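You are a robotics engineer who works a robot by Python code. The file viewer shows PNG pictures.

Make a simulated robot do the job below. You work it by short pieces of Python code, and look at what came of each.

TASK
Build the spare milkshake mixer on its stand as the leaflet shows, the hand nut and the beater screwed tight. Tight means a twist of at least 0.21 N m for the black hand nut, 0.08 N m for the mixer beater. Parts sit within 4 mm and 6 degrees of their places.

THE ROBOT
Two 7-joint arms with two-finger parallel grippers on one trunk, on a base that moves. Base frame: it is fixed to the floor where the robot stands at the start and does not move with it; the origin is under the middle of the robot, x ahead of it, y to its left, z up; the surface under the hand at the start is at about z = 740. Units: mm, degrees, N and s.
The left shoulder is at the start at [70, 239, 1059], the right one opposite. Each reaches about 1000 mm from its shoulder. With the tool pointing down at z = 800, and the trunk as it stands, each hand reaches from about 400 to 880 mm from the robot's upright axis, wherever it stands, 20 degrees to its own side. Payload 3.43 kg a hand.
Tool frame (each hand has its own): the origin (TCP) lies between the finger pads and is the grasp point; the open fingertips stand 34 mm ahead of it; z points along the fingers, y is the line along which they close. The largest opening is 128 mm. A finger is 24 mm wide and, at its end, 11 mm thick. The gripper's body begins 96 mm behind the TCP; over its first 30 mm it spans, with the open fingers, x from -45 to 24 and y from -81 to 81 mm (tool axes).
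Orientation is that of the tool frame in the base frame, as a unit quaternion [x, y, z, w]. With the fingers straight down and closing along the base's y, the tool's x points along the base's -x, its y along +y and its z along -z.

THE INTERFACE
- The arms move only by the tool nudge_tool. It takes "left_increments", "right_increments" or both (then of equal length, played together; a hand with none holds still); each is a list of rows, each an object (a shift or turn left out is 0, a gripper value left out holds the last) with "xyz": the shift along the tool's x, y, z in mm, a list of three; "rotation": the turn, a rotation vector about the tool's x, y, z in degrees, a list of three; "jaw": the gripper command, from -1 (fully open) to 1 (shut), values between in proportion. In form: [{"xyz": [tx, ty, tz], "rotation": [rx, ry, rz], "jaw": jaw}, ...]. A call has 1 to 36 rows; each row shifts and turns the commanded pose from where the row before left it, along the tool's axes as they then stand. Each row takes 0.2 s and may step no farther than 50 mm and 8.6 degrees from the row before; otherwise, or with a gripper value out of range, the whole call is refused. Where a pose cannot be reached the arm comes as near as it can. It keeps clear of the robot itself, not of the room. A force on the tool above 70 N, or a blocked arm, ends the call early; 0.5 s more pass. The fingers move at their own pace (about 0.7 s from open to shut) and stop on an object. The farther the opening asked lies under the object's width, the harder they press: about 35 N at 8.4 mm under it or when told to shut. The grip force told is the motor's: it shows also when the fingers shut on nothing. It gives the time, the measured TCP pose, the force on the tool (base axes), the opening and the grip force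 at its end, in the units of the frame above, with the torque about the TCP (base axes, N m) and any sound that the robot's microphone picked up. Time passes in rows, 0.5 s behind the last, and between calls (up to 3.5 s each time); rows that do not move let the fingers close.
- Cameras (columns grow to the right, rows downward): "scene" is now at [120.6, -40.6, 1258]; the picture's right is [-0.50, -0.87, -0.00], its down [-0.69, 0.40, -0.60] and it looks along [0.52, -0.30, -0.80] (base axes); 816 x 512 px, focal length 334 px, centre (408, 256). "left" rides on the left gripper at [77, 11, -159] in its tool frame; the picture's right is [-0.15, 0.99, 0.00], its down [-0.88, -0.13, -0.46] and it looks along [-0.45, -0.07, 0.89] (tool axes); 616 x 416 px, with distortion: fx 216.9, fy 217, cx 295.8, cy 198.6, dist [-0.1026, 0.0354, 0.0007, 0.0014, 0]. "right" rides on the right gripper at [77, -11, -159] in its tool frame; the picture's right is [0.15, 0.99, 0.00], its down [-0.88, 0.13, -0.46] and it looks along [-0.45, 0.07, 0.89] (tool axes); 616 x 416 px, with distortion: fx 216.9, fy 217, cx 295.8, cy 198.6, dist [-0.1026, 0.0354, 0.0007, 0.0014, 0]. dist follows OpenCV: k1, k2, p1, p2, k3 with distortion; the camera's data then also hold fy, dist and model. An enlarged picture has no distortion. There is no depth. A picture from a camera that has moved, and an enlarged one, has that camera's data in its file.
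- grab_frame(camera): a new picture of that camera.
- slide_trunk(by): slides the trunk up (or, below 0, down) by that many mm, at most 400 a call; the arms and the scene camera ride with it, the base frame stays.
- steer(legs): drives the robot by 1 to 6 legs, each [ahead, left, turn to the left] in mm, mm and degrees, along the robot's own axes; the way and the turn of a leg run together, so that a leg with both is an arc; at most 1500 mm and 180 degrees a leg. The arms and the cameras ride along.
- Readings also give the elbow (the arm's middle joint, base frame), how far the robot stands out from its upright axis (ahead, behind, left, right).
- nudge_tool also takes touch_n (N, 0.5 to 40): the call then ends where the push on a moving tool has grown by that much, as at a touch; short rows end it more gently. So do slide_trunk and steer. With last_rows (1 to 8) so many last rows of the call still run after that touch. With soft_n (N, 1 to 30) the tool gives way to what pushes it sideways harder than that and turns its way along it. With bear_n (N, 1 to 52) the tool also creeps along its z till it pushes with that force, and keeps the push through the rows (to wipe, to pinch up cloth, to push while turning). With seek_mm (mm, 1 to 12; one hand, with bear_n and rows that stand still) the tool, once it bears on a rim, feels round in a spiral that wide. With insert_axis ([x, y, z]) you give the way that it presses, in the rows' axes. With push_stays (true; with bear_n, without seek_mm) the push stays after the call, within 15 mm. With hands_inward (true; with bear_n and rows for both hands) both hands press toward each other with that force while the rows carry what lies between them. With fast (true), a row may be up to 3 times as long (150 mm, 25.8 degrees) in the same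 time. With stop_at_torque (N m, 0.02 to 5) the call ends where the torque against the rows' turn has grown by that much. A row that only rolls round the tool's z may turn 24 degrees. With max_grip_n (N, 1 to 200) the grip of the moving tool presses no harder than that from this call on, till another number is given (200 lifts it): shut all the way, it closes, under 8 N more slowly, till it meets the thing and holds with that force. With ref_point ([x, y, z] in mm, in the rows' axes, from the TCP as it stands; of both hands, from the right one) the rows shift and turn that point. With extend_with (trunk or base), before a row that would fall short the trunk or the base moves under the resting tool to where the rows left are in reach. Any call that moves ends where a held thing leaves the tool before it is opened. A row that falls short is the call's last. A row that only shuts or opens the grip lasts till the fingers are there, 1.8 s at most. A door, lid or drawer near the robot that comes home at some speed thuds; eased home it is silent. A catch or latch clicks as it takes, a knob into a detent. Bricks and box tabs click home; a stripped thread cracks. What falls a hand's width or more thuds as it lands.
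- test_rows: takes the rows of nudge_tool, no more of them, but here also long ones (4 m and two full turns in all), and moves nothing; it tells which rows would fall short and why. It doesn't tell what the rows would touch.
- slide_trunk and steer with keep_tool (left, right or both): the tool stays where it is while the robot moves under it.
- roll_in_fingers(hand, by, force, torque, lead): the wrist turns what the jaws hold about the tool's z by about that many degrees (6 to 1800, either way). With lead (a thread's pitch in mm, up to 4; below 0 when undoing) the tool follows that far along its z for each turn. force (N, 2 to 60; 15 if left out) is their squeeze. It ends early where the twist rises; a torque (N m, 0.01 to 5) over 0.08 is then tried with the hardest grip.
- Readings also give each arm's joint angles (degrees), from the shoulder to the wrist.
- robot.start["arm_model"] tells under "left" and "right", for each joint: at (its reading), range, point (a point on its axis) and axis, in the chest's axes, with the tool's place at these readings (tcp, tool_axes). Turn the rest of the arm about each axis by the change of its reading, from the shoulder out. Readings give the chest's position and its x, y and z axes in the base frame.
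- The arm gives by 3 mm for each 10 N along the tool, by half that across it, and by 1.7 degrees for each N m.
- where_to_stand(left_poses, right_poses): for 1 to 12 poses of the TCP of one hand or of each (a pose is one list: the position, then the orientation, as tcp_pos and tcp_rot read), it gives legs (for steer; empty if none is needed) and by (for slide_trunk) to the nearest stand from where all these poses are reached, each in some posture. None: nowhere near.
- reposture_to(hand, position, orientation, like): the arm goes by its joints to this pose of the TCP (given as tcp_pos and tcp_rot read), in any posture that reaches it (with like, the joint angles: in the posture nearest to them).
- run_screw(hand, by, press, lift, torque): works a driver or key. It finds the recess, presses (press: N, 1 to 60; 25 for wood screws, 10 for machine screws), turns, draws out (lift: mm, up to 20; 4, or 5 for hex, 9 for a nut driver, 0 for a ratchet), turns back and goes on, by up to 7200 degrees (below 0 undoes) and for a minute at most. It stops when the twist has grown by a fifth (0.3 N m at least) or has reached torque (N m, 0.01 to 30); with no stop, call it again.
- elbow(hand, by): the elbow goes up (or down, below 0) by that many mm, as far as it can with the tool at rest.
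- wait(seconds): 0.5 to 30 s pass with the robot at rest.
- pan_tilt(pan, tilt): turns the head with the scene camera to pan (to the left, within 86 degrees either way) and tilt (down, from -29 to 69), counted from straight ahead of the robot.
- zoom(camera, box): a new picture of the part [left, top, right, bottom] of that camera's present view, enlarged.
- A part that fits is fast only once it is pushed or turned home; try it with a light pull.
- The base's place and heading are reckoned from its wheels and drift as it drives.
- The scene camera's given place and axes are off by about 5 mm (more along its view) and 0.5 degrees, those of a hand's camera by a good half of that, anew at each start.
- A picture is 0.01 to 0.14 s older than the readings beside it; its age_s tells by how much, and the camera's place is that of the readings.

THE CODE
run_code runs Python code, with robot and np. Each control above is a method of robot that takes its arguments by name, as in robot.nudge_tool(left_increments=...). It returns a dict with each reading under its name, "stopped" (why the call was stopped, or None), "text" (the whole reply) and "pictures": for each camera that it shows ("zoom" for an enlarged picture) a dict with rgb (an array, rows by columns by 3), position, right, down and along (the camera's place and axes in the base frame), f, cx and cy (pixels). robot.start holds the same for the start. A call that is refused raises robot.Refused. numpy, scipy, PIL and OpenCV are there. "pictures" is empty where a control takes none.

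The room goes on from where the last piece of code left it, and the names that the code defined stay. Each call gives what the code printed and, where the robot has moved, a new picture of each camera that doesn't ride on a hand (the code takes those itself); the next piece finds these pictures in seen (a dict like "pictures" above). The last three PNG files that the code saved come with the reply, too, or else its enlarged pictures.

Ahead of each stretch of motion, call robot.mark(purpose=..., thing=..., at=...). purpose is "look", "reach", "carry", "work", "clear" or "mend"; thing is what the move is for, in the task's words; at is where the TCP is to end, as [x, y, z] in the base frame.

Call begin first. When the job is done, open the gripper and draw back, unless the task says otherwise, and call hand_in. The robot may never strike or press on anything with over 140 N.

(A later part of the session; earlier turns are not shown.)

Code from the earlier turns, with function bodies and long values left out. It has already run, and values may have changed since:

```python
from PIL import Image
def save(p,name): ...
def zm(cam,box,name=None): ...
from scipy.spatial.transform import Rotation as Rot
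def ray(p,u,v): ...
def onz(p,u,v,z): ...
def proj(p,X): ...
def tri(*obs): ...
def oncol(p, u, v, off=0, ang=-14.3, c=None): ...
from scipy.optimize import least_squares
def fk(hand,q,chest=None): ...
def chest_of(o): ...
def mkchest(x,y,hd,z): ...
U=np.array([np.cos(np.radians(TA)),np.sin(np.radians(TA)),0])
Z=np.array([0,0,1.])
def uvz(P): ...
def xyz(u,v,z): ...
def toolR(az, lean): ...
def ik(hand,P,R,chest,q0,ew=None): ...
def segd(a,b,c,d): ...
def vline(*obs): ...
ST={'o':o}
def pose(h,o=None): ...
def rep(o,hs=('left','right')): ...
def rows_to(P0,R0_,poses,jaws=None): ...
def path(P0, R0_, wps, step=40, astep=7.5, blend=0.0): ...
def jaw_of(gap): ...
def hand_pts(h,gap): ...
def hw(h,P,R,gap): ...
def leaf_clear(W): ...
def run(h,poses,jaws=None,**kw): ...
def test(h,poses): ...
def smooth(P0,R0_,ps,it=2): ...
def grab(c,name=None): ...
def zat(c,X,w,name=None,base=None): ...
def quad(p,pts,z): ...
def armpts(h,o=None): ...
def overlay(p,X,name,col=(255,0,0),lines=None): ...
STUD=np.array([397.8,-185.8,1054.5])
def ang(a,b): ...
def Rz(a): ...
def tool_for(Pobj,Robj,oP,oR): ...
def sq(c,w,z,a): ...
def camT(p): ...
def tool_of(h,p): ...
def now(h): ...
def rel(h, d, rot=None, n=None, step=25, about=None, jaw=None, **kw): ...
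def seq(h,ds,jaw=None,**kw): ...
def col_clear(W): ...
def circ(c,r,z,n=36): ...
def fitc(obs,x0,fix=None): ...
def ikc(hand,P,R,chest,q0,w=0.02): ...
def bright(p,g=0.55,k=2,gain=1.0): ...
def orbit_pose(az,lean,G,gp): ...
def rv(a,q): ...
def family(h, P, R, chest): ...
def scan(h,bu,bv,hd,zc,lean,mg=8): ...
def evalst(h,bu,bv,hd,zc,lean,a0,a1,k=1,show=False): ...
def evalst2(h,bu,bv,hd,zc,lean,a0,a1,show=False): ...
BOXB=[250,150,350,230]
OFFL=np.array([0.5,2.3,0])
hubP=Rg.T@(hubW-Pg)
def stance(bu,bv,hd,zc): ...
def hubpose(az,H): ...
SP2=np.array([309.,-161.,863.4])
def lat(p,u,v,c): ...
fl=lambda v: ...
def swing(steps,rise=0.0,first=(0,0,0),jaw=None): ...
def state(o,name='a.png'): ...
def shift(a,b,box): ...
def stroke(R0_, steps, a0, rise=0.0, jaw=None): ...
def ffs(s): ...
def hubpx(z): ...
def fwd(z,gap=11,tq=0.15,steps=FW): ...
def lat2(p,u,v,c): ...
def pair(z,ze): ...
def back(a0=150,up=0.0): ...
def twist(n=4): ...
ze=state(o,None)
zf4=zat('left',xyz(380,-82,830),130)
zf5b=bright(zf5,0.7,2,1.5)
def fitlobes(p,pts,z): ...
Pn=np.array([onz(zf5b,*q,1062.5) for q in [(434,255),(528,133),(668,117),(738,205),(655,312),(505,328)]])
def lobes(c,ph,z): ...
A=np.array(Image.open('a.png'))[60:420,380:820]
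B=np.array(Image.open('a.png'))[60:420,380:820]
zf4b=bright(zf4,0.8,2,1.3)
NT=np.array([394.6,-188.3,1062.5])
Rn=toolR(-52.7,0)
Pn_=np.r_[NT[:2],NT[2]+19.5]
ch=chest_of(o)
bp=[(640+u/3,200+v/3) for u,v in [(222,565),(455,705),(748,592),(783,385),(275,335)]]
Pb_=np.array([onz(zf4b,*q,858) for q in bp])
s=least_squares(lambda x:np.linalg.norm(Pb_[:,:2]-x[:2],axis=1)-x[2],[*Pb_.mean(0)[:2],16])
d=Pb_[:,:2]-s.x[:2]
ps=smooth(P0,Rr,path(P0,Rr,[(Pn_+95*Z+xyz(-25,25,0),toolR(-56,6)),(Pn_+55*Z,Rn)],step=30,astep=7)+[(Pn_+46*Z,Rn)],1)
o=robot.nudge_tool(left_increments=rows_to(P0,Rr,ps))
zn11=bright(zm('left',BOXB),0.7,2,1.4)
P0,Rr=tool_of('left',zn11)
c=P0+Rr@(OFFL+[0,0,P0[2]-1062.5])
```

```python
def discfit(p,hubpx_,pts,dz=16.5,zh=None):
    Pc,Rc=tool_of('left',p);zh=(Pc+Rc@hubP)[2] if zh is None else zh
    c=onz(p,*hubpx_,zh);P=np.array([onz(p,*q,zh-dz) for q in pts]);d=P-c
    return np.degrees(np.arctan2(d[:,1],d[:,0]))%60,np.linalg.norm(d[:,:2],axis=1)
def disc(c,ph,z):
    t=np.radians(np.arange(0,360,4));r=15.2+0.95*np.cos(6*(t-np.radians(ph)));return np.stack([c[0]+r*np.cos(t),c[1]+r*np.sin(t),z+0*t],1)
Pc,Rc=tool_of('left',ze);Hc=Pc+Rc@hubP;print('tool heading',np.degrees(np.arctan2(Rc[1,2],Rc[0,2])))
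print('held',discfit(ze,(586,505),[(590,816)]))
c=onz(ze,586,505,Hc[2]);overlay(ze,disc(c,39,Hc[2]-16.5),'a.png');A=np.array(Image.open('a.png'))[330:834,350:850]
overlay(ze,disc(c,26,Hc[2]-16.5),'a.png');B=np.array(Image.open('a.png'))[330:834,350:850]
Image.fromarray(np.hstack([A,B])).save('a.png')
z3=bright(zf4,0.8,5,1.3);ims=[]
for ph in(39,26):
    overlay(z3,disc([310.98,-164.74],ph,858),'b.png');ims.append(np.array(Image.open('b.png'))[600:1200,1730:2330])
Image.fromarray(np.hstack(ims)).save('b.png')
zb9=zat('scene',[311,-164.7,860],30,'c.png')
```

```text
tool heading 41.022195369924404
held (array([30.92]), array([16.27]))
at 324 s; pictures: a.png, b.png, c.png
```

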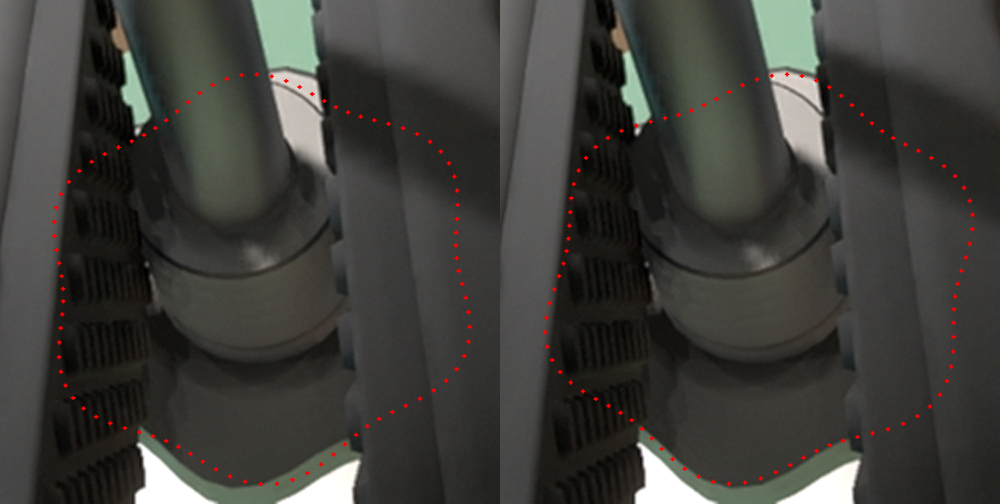

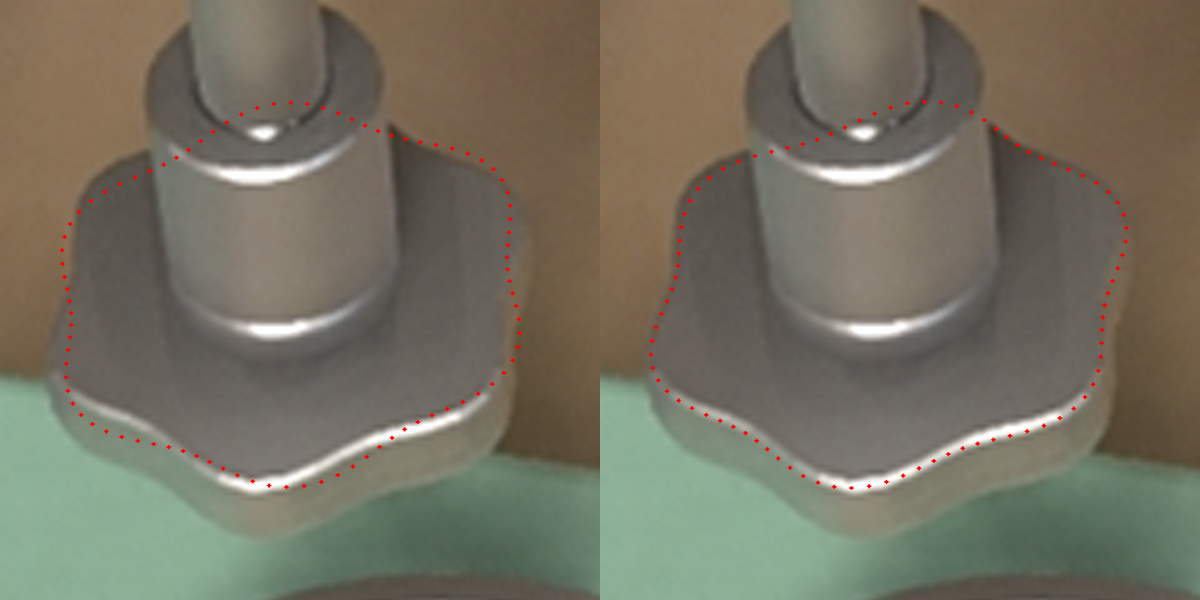

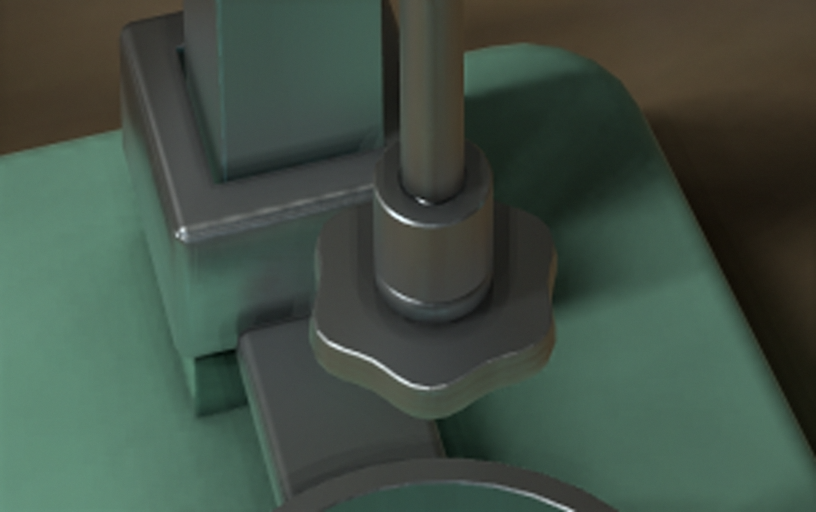

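```python
P0,Rr=tool_of('left',zn11)
Pn=np.array([onz(zn11,*q,1062.5) for q in [(545,60),(672,108),(692,235),(577,317),(447,268),(432,148)]]);cn=Pn.mean(0);d=Pn-cn
print(cn,np.degrees(np.angle(np.exp(6j*np.arctan2(d[:,1],d[:,0])).mean()))/6,np.linalg.norm(d,axis=1))
dd=cn-(P0+Rr@(OFFL+[0,0,P0[2]-1062.5]));print(dd)
dz=P0[2]-1082.5
o=seq('left',[dd-Z*14,-Z*16,-Z*(dz-30-5),-Z*5],jaw=jaw_of(42))
zn12=bright(zm('left',BOXB),0.7,2,1.4)
P0,Rr=tool_of('left',zn12);c=P0+Rr@(OFFL+[0,0,P0[2]-1062.5]);print(P0,Rot.from_matrix(Rr).as_euler('ZYX',degrees=True))
overlay(zn12,lobes(c,np.degrees(np.arctan2(Rr[1,0],Rr[0,0])),1062.5),'a.png')
```

```text
[ 394.46 -187.17 1062.5 ] 6.661342523836937 [14.26 14.74 14.87 14.49 15.05 14.32]
[1.79 2.2  0.  ]
t 324.8 stopped None base [-270.7, 167.9, -34.7] chest z 1151.7
left uvz [ 429.68  -83.25 1082.3 ] F(uvz) [-0.    0.41 -0.6 ] T [0.05, -0.04, 0.01] gap 42.4 grip 0.1
   q [117.4, 8.5, -123.3, 55.1, -51.7, 84.7, 18.8] elbow uvz [ 218.  190. 1332.]
  >> ["left joints allow a turn about the tool's z of: [190.0, -160.0]"]
[ 397.03 -185.78 1082.22] [ -52.8     0.23 -179.85]
at 325 s; pictures: scene, a.png
```

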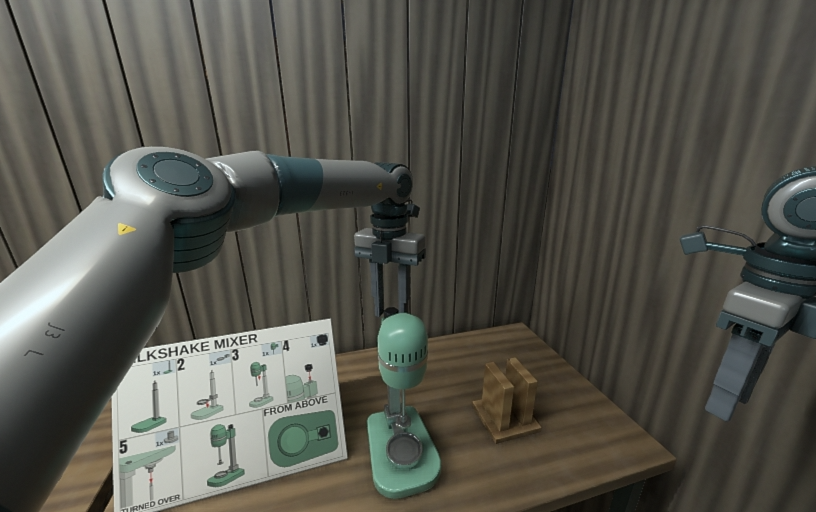

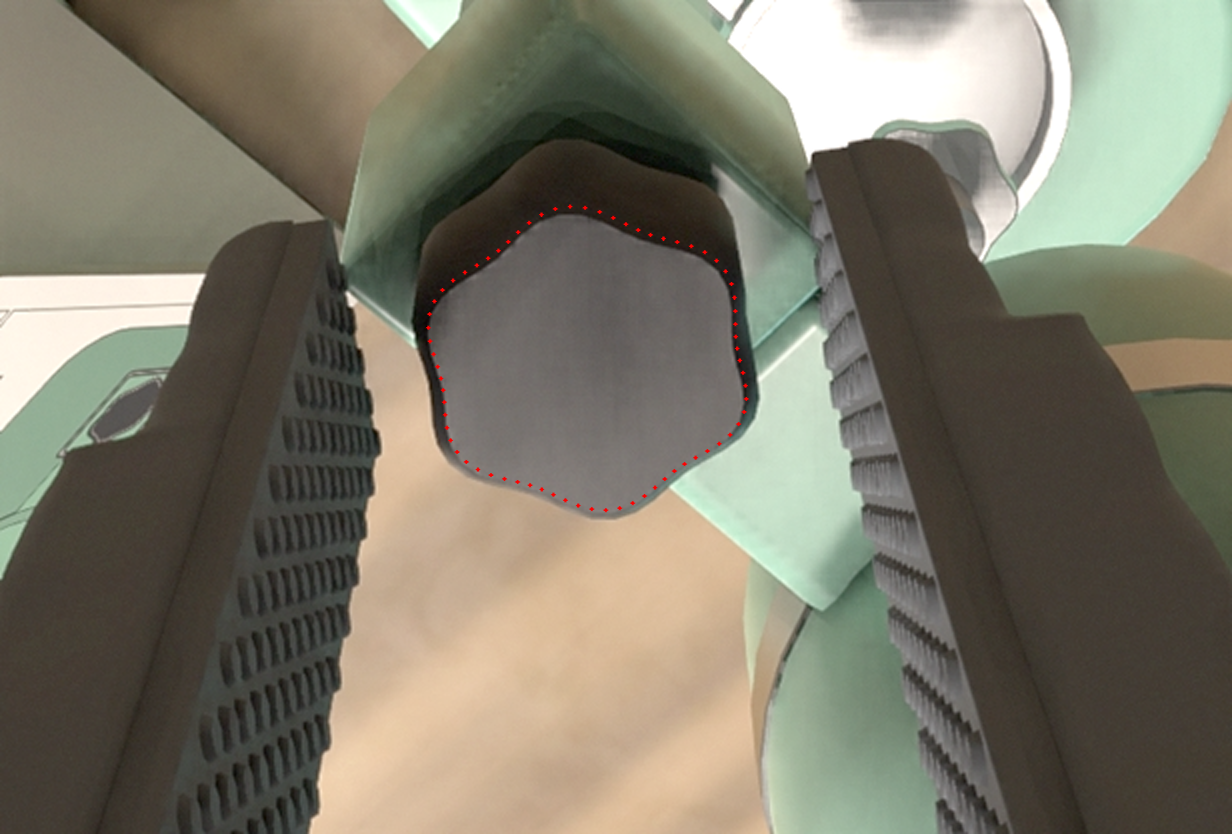

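```python
o=robot.nudge_tool(left_increments=[{'jaw':1}]);rep(o,('left',))
tot=0
for k in range(10):
    o=robot.nudge_tool(left_increments=[{'rotation':[0,0,2]}]*3,stop_at_torque=0.3);ST['o']=o;tot+=6
    P,R=pose('left');print(tot,'az',round(np.degrees(np.arctan2(R[1,0],R[0,0])),1),'T',o['left_ft_torque'],'F',o['left_contact_force'],'gap',o['left_finger_gap'],o['stopped'],[s for s in o['text'].split('\n') if 'sound' in s or 'heard' in s])
    if o['stopped'] or o['left_ft_torque'][2]>0.32: break
zn13=bright(zm('left',BOXB),0.7,2,1.4);save(zn13,'a.png')
```

```text
t 325.6 stopped None base [-270.7, 167.9, -34.7] chest z 1151.7
left uvz [ 429.53  -83.08 1082.3 ] F(uvz) [1.01 0.88 0.7 ] T [-0.09, 0.04, -0.01] gap 29.8 grip 35.2
   q [117.4, 8.6, -123.2, 55.3, -51.7, 84.7, 18.8] elbow uvz [ 224.  189. 1334.]
  >> ["left joints allow a turn about the tool's z of: [190.0, -160.0]"]
6 az -58.3 T [-0.07, 0.03, 0.08] F [0.7, 1.0, 0.4] gap 29.1 None []
12 az -64.3 T [-0.06, 0.01, 0.15] F [-1.3, 1.5, -1.2] gap 29.1 None []
18 az -70.3 T [-0.02, -0.01, 0.21] F [-0.6, 1.9, -1.0] gap 29.0 None []
24 az -75.2 T [0.2, 0.05, -0.06] F [-0.6, 2.0, 0.6] gap 28.6 stopped in row 3 (left hand): the torque grew by the amount asked; the commanded pose is now the measured one []
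at 330 s; pictures: scene, a.png
```

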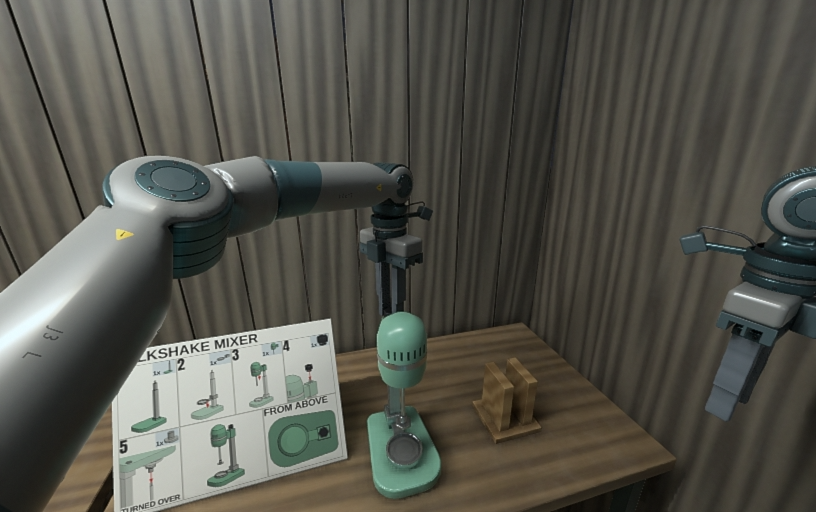

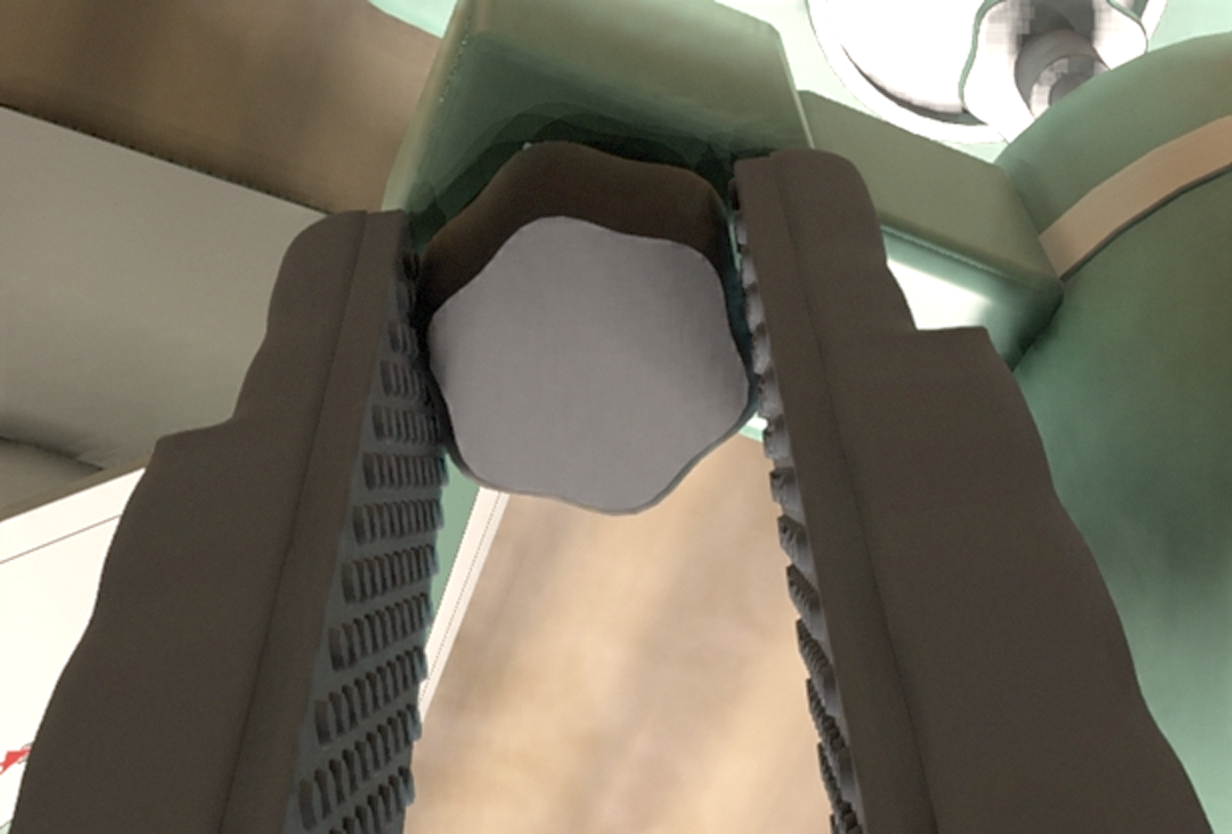

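```python
def nutang(z,pts):
    Pn=np.array([onz(z,*q,1062.5) for q in pts]);d=Pn-Pn.mean(0);return round(np.degrees(np.angle(np.exp(6j*np.arctan2(d[:,1],d[:,0])).mean()))/6%60,1)
print('nut',nutang(zn13,[(552,217),(703,255),(748,395),(625,514),(475,480),(430,335)]))
for k in range(4):
    o=robot.nudge_tool(left_increments=[{'rotation':[0,0,0.8]}]*3,stop_at_torque=0.55);ST['o']=o
    P,R=pose('left');print('az',round(np.degrees(np.arctan2(R[1,0],R[0,0])),1),'T',o['left_ft_torque'],'F',o['left_contact_force'],'gap',o['left_finger_gap'],o['stopped'])
    if o['stopped'] or o['left_ft_torque'][2]>0.31: break
rep(o,('left',))
zn14=bright(zm('left',BOXB),0.7,2,1.4);save(zn14,'a.png')
```

```text
nut 52.5
az -75.6 T [0.14, -0.06, -0.03] F [-1.0, -0.1, 0.1] gap 28.6 stopped in row 3 (left hand): the torque grew by the amount asked; the commanded pose is now the measured one
t 330.9 stopped stopped in row 3 (left hand): the torque grew by the amount asked; the commanded pose is now the measured one base [-270.7, 167.9, -34.7] chest z 1151.7
left uvz [ 430.76  -82.66 1084.  ] F(uvz) [-0.94 -0.34  0.1 ] T [0.14, -0.06, -0.03] gap 28.6 grip 34.9
   q [115.9, 9.2, -119.4, 54.8, -55.3, 86.6, -2.8] elbow uvz [ 226.  191. 1323.]
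  >> ["left joints allow a turn about the tool's z of: [170.0, -180.0]", 'stopped in row 3 (left hand): the torque grew by the amount asked; the commanded pose is now the measured one']
at 331 s; pictures: scene, a.png
```

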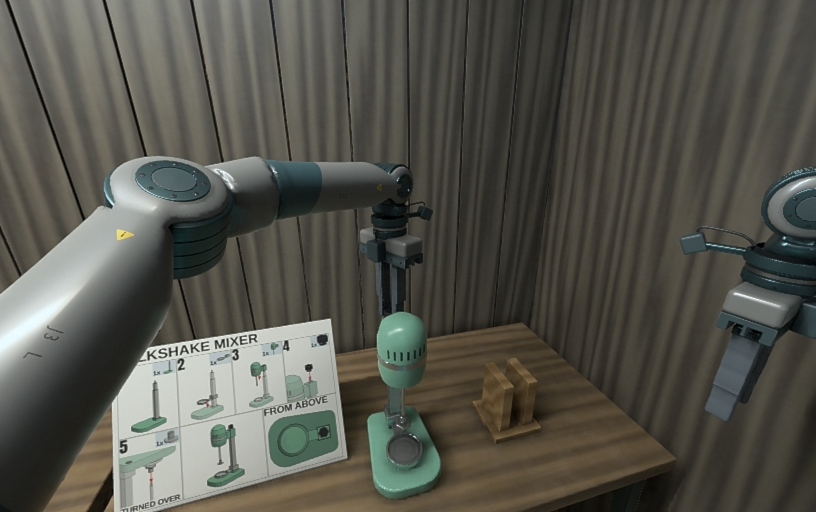

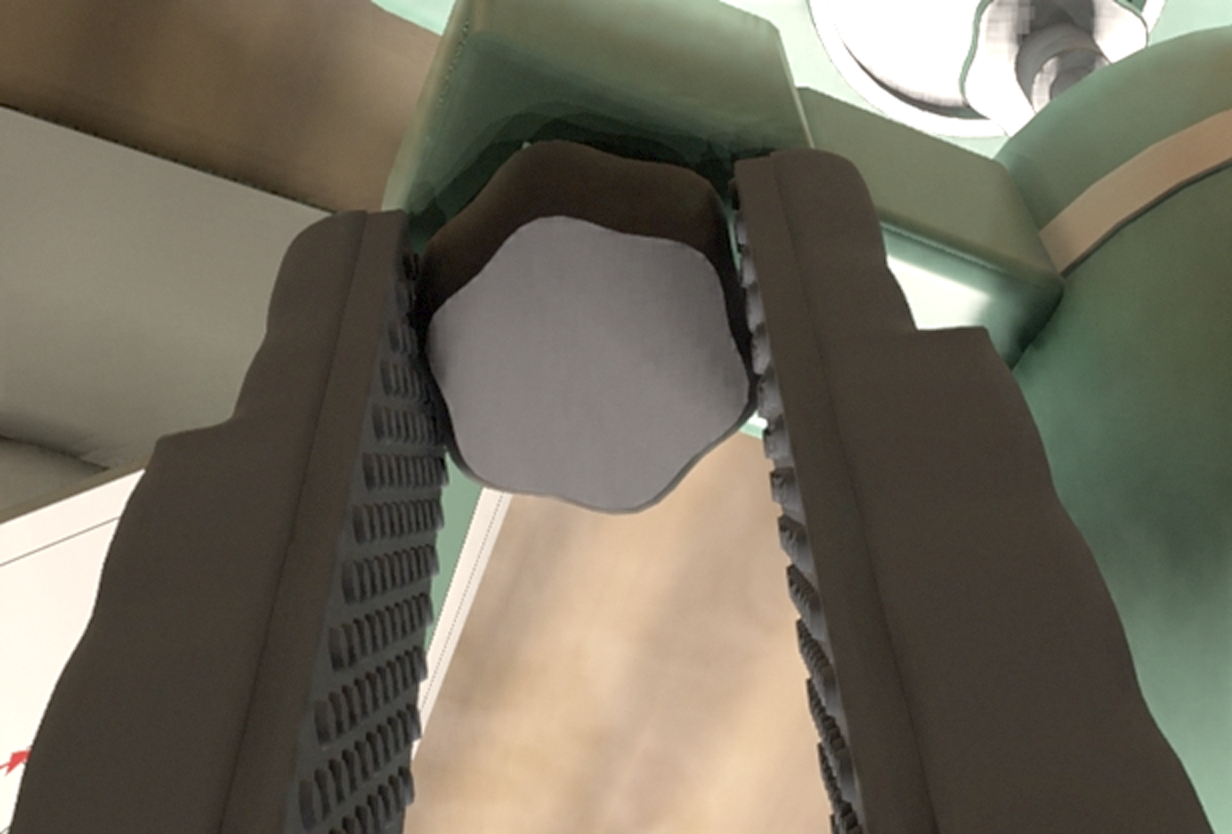

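```python
robot.mark(purpose='clear',thing='black hand nut',at=fl(now('left')[0]))
o=robot.nudge_tool(left_increments=[{'jaw':jaw_of(44)}]);rep(o,('left',))
w0=bright(zm('left',BOXB),0.7,2,1.4);s0=zat('scene',[311,-164.7,960],200)
o=robot.wait(seconds=30);rep(o,('left',))
w1=bright(zm('left',BOXB),0.7,2,1.4);s1=zat('scene',[311,-164.7,960],200)
Image.fromarray(np.hstack([w0['rgb'][:600,330:930],w1['rgb'][:600,330:930]])).save('a.png')
Image.fromarray(np.hstack([s0['rgb'][:,250:570],s1['rgb'][:,250:570]])).save('b.png')
zb10=zat('scene',[311,-164.7,860],30,'c.png')
```

```text
t 331.4 stopped None base [-270.7, 167.9, -34.7] chest z 1151.7
left uvz [ 430.21  -83.32 1083.2 ] F(uvz) [ 0.36 -0.22  0.3 ] T [-0.04, -0.02, -0.02] gap 43.3 grip 0.1
   q [115.9, 9.2, -119.4, 54.6, -55.3, 86.8, -2.9] elbow uvz [ 228.  191. 1326.]
  >> ["left joints allow a turn about the tool's z of: [170.0, -180.0]"]
t 361.4 stopped None base [-270.7, 167.9, -34.7] chest z 1151.7
left uvz [ 429.67  -82.84 1082.1 ] F(uvz) [ 0.68  0.17 -0.7 ] T [0.01, 0.03, 0.0] gap 43.3 grip 0.1
   q [115.9, 9.2, -119.4, 54.8, -55.3, 86.8, -2.8] elbow uvz [ 226.  195. 1326.]
at 361 s; pictures: scene, a.png, b.png, c.png
```

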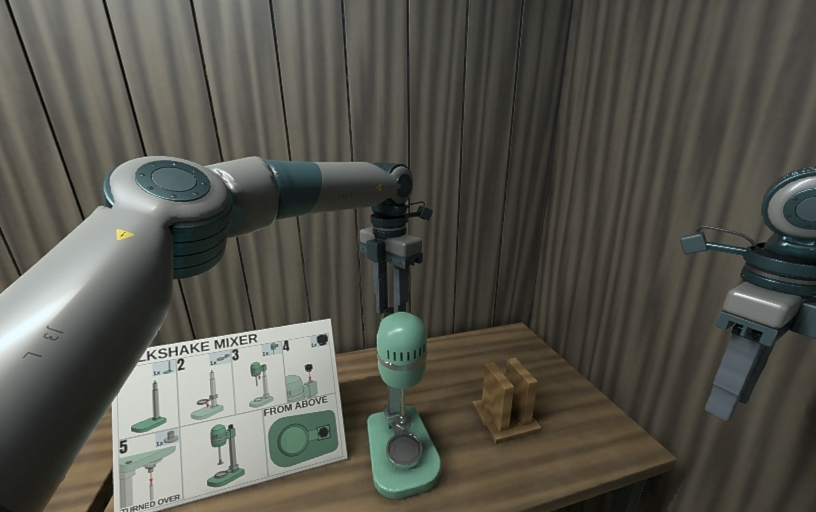

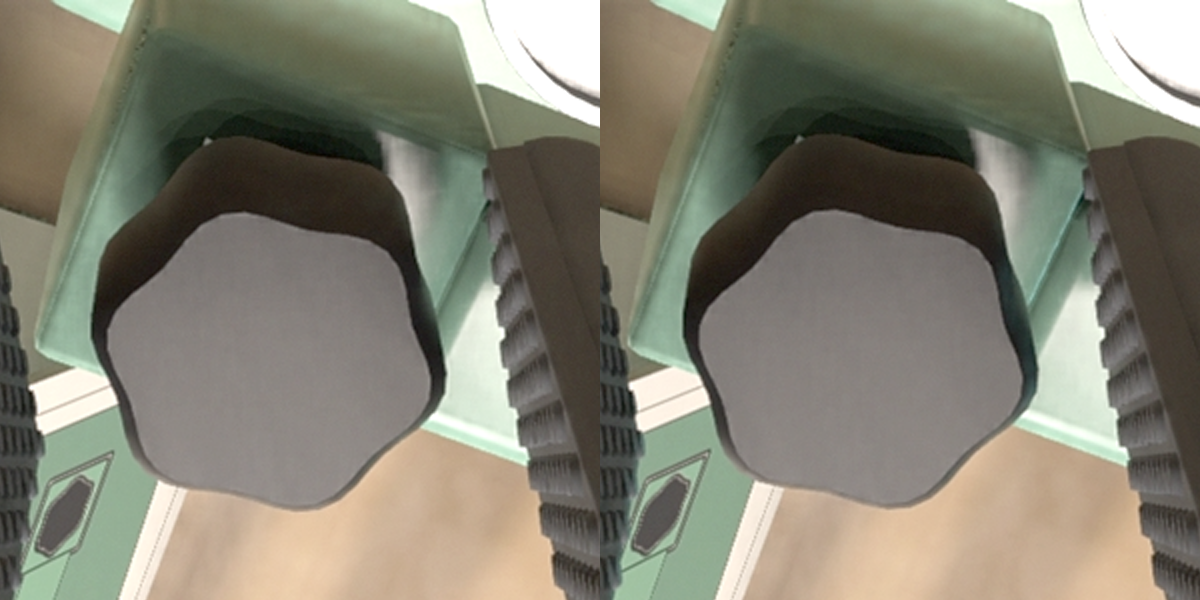

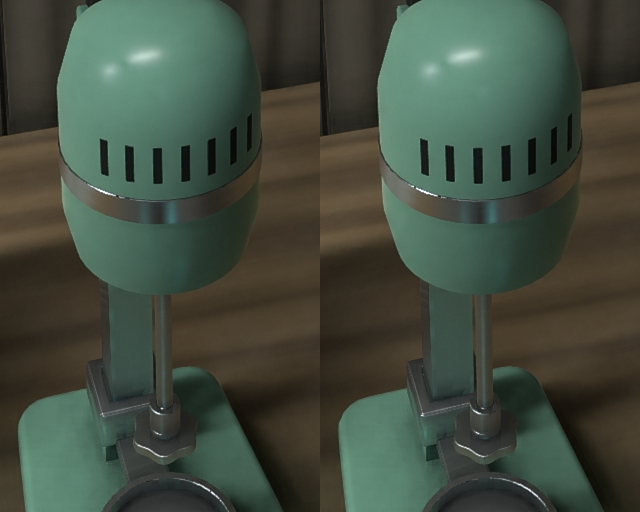

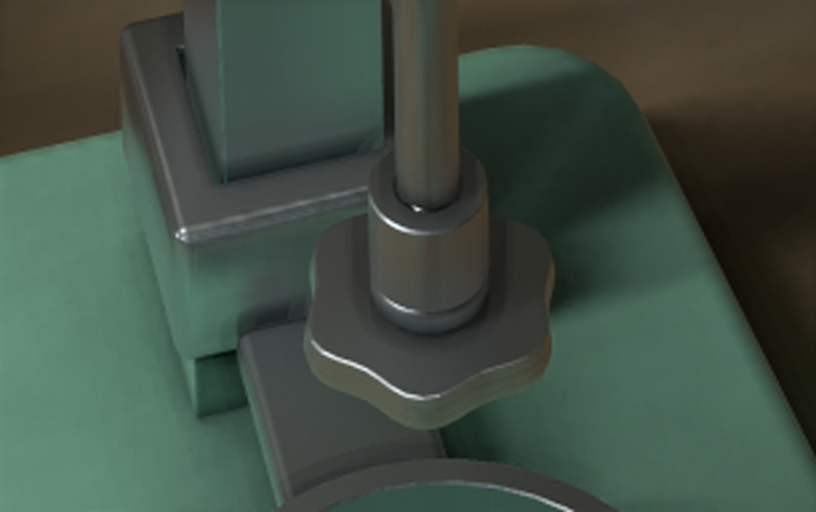

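```python
P0,Rr=now('left')
Pe=xyz(290,60,1190);Re=toolR(-78,42)
ps=path(P0,Rr,[(P0+12*Z,Rr),(P0+62*Z,Rr)],step=25);n0=len(ps)
ps+=path(P0+62*Z,Rr,[(P0+92*Z+xyz(-25,40,0),toolR(-76,8)),(Pe,Re)],step=32,astep=7)
ps=ps[:n0-1]+smooth(*ps[n0-2],ps[n0-1:],1)
for P,R in ps[n0-1:]:
    W=hw('left',P,R,44);dh=np.hypot(np.maximum(np.hypot(W[:,0]-340,W[:,1]+84)-46,0),np.maximum(W[:,2]-1102,0)).min();assert dh>10,dh
robot.mark(purpose='clear',thing='black hand nut',at=fl(Pe))
o=robot.nudge_tool(left_increments=rows_to(P0,Rr,ps));rep(o)
g1=bright(zat('left',STUD-Z*15,70),0.7,2,1.5);save(g1,'a.png')
g2=zat('left',xyz(390,-82,950),240,'b.png')
g3=zat('scene',xyz(360,-82,915),330,'c.png')
```

```text
Traceback (most recent call last):
  File "code112", line 8, in <module>
    W=hw('left',P,R,44);dh=np.hypot(np.maximum(np.hypot(W[:,0]-340,W[:,1]+84)-46,0),np.maximum(W[:,2]-1102,0)).min();assert dh>10,dh
                                                                                                                            ^^^^^
AssertionError: 9.338699188160918
at 361 s; pictures: none, as the robot has not moved
```

```python
ps=path(P0,Rr,[(P0+12*Z,Rr),(P0+78*Z,Rr)],step=25);n0=len(ps)
ps+=path(P0+78*Z,Rr,[(P0+102*Z+xyz(-22,40,0),toolR(-76,8)),(Pe,Re)],step=32,astep=7)
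ps=ps[:n0-1]+smooth(*ps[n0-2],ps[n0-1:],1)
for P,R in ps[n0-1:]:
    W=hw('left',P,R,44);dh=np.hypot(np.maximum(np.hypot(W[:,0]-340,W[:,1]+84)-46,0),np.maximum(W[:,2]-1102,0)).min();assert dh>10,dh
robot.mark(purpose='clear',thing='black hand nut',at=fl(Pe))
o=robot.nudge_tool(left_increments=rows_to(P0,Rr,ps));rep(o)
g1=bright(zat('left',STUD-Z*15,70),0.7,2,1.5);save(g1,'a.png')
g2=zat('left',xyz(390,-82,950),240,'b.png')
g3=zat('scene',xyz(360,-82,915),330,'c.png')
```

```text
t 364.9 stopped None base [-270.7, 167.9, -34.7] chest z 1150.4
left uvz [ 287.81   60.36 1188.8 ] F(uvz) [0.29 0.49 1.6 ] T [-0.07, 0.03, 0.0] gap 43.3 grip 0.1
   q [139.3, 54.1, -115.8, 122.3, -75.0, 49.7, 24.6] elbow uvz [ 140.  533. 1351.]
right uvz [  58.74 -447.46 1095.2 ] F(uvz) [ 0.04  1.46 -0.1 ] T [0.0, 0.02, -0.01] gap 45.4 grip 0.0
   q [110.9, 61.4, -88.9, 107.8, -74.3, 104.8, 13.3] elbow uvz [-247. -568. 1234.]
  >> ["left joints allow a turn about the tool's z of: [200.0, -160.0]"]
at 365 s; pictures: scene, a.png, b.png, c.png
```

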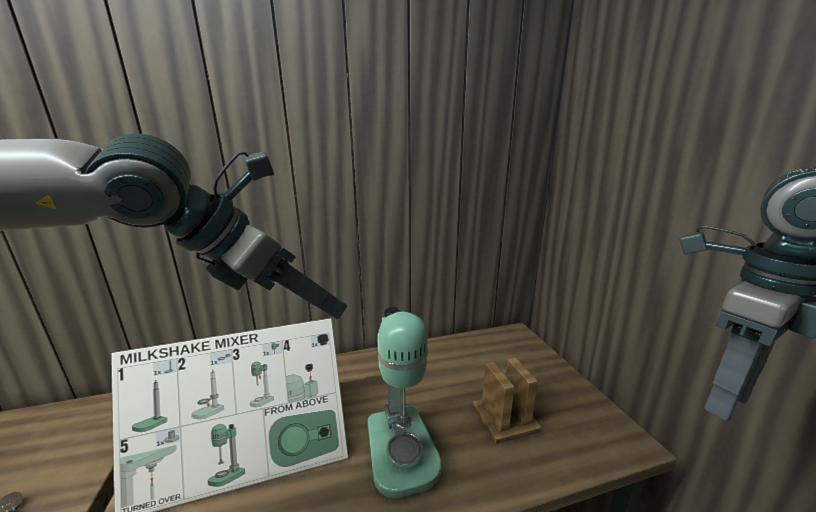

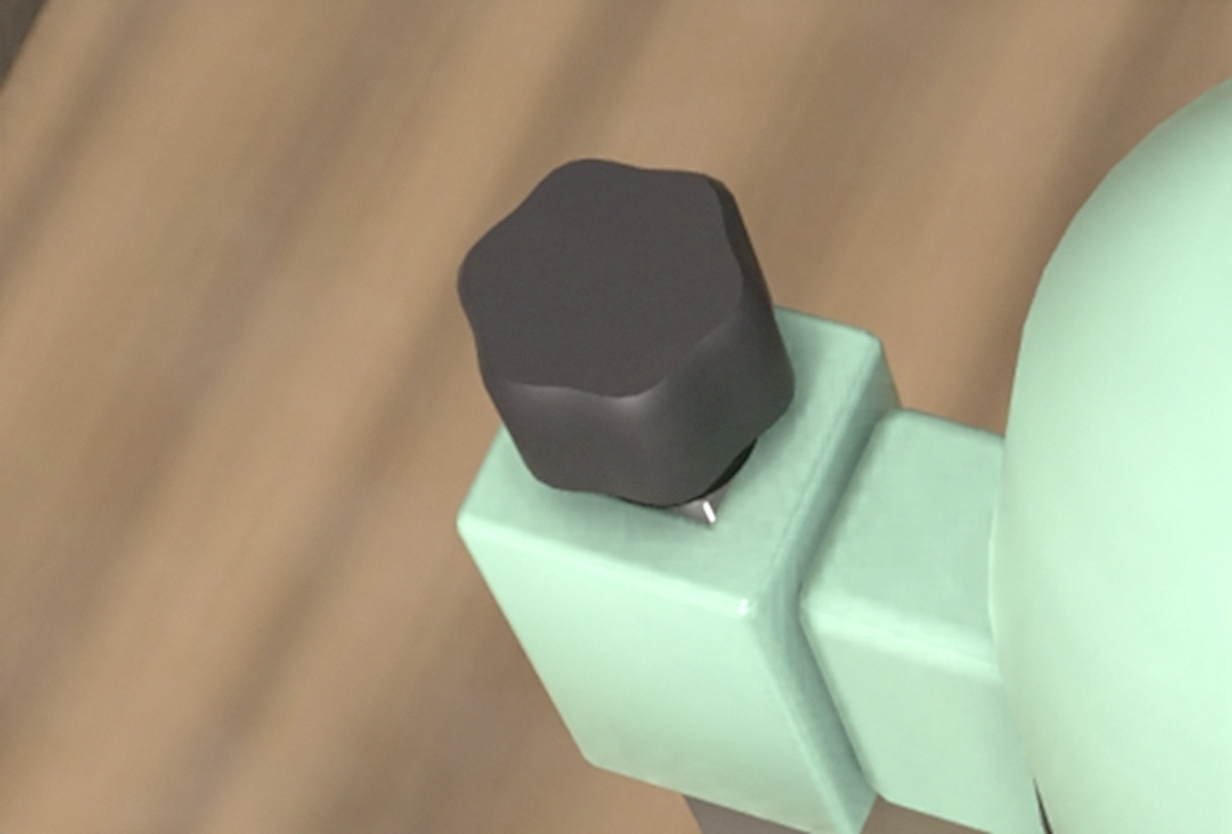

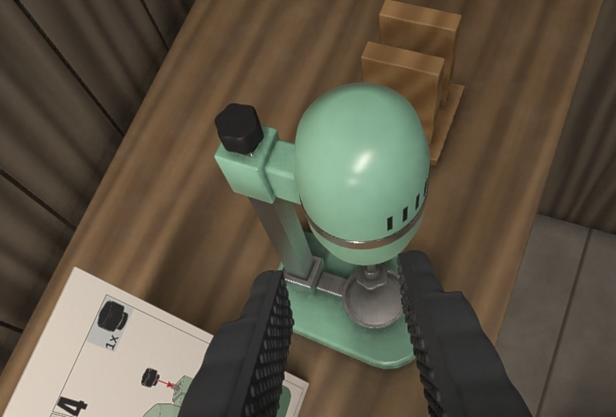

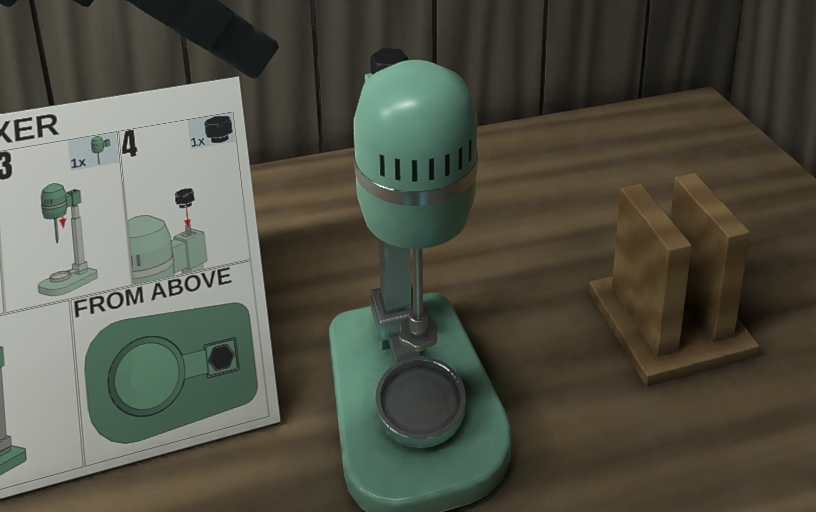

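```python
print('nut',fitlobes(g1,[(460,275),(472,245),(500,223),(528,198),(555,170),(585,159),(620,164),(660,170),(700,176),(719,195),(724,225),(738,265),(741,290),(725,320),(695,345),(672,372),(655,389),(625,396),(590,392),(550,385),(515,382)],1062.5))
g4=zat('scene',[311,-164.7,860],30,'a.png')
print('beater vs earlier',shift(zb10,g4,(300,250,560,440)),'sleeve',shift(zb10,g4,(110,30,300,340)))
g5=zat('scene',xyz(360,-82,810),110,'b.png')
cs=np.r_[SP2[:2],0]
print('head',lat2(g3,416,175,cs),'beater',lat2(g3,417.5,322,cs),'dish',lat2(g3,421,397,cs),'nut',lat2(g3,389,57,cs+90*U),'column',lat2(g3,395.5,275,cs+90*U))
print('leaflet corner',uvz(onz(g3,279,423,742)),'cradle',uvz(onz(g3,589,282,761)))
```

```text
nut (array([ 393.71, -186.71,   13.5 ,    0.87]), np.float64(52.8), 0.56)
beater vs earlier (np.int64(0), np.int64(-1), 0.97) sleeve (np.int64(-1), np.int64(0), 0.98)
head (-3.88, 1009.6) beater (-4.22, 866.8) dish (-6.73, 784.7) nut (-5.13, 1060.6) column (-7.16, 832.7)
leaflet corner [380.96  30.48 742.  ] cradle [ 438.17 -292.33  761.  ]
at 365 s; pictures: a.png, b.png
```

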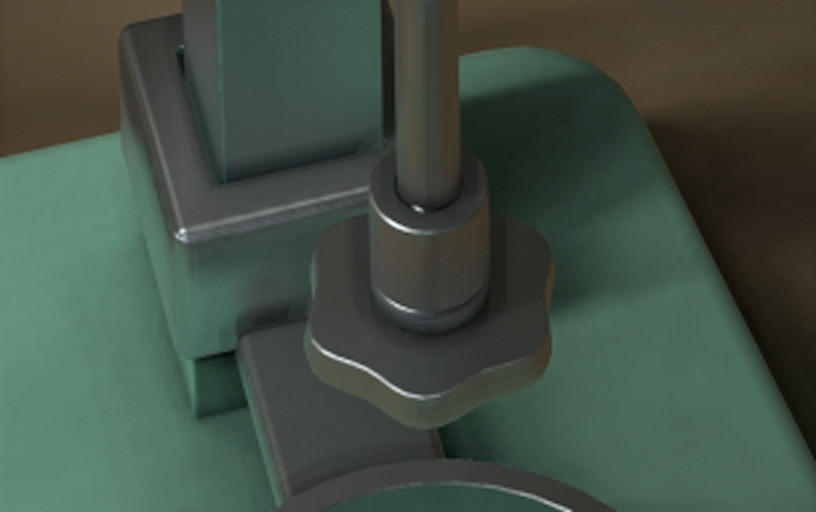

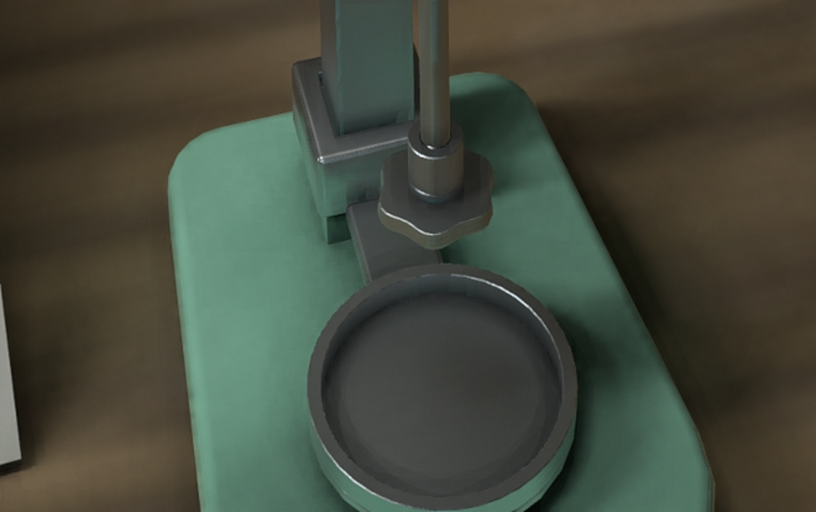

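Request:
hand_in()

```text
Handed in.
```

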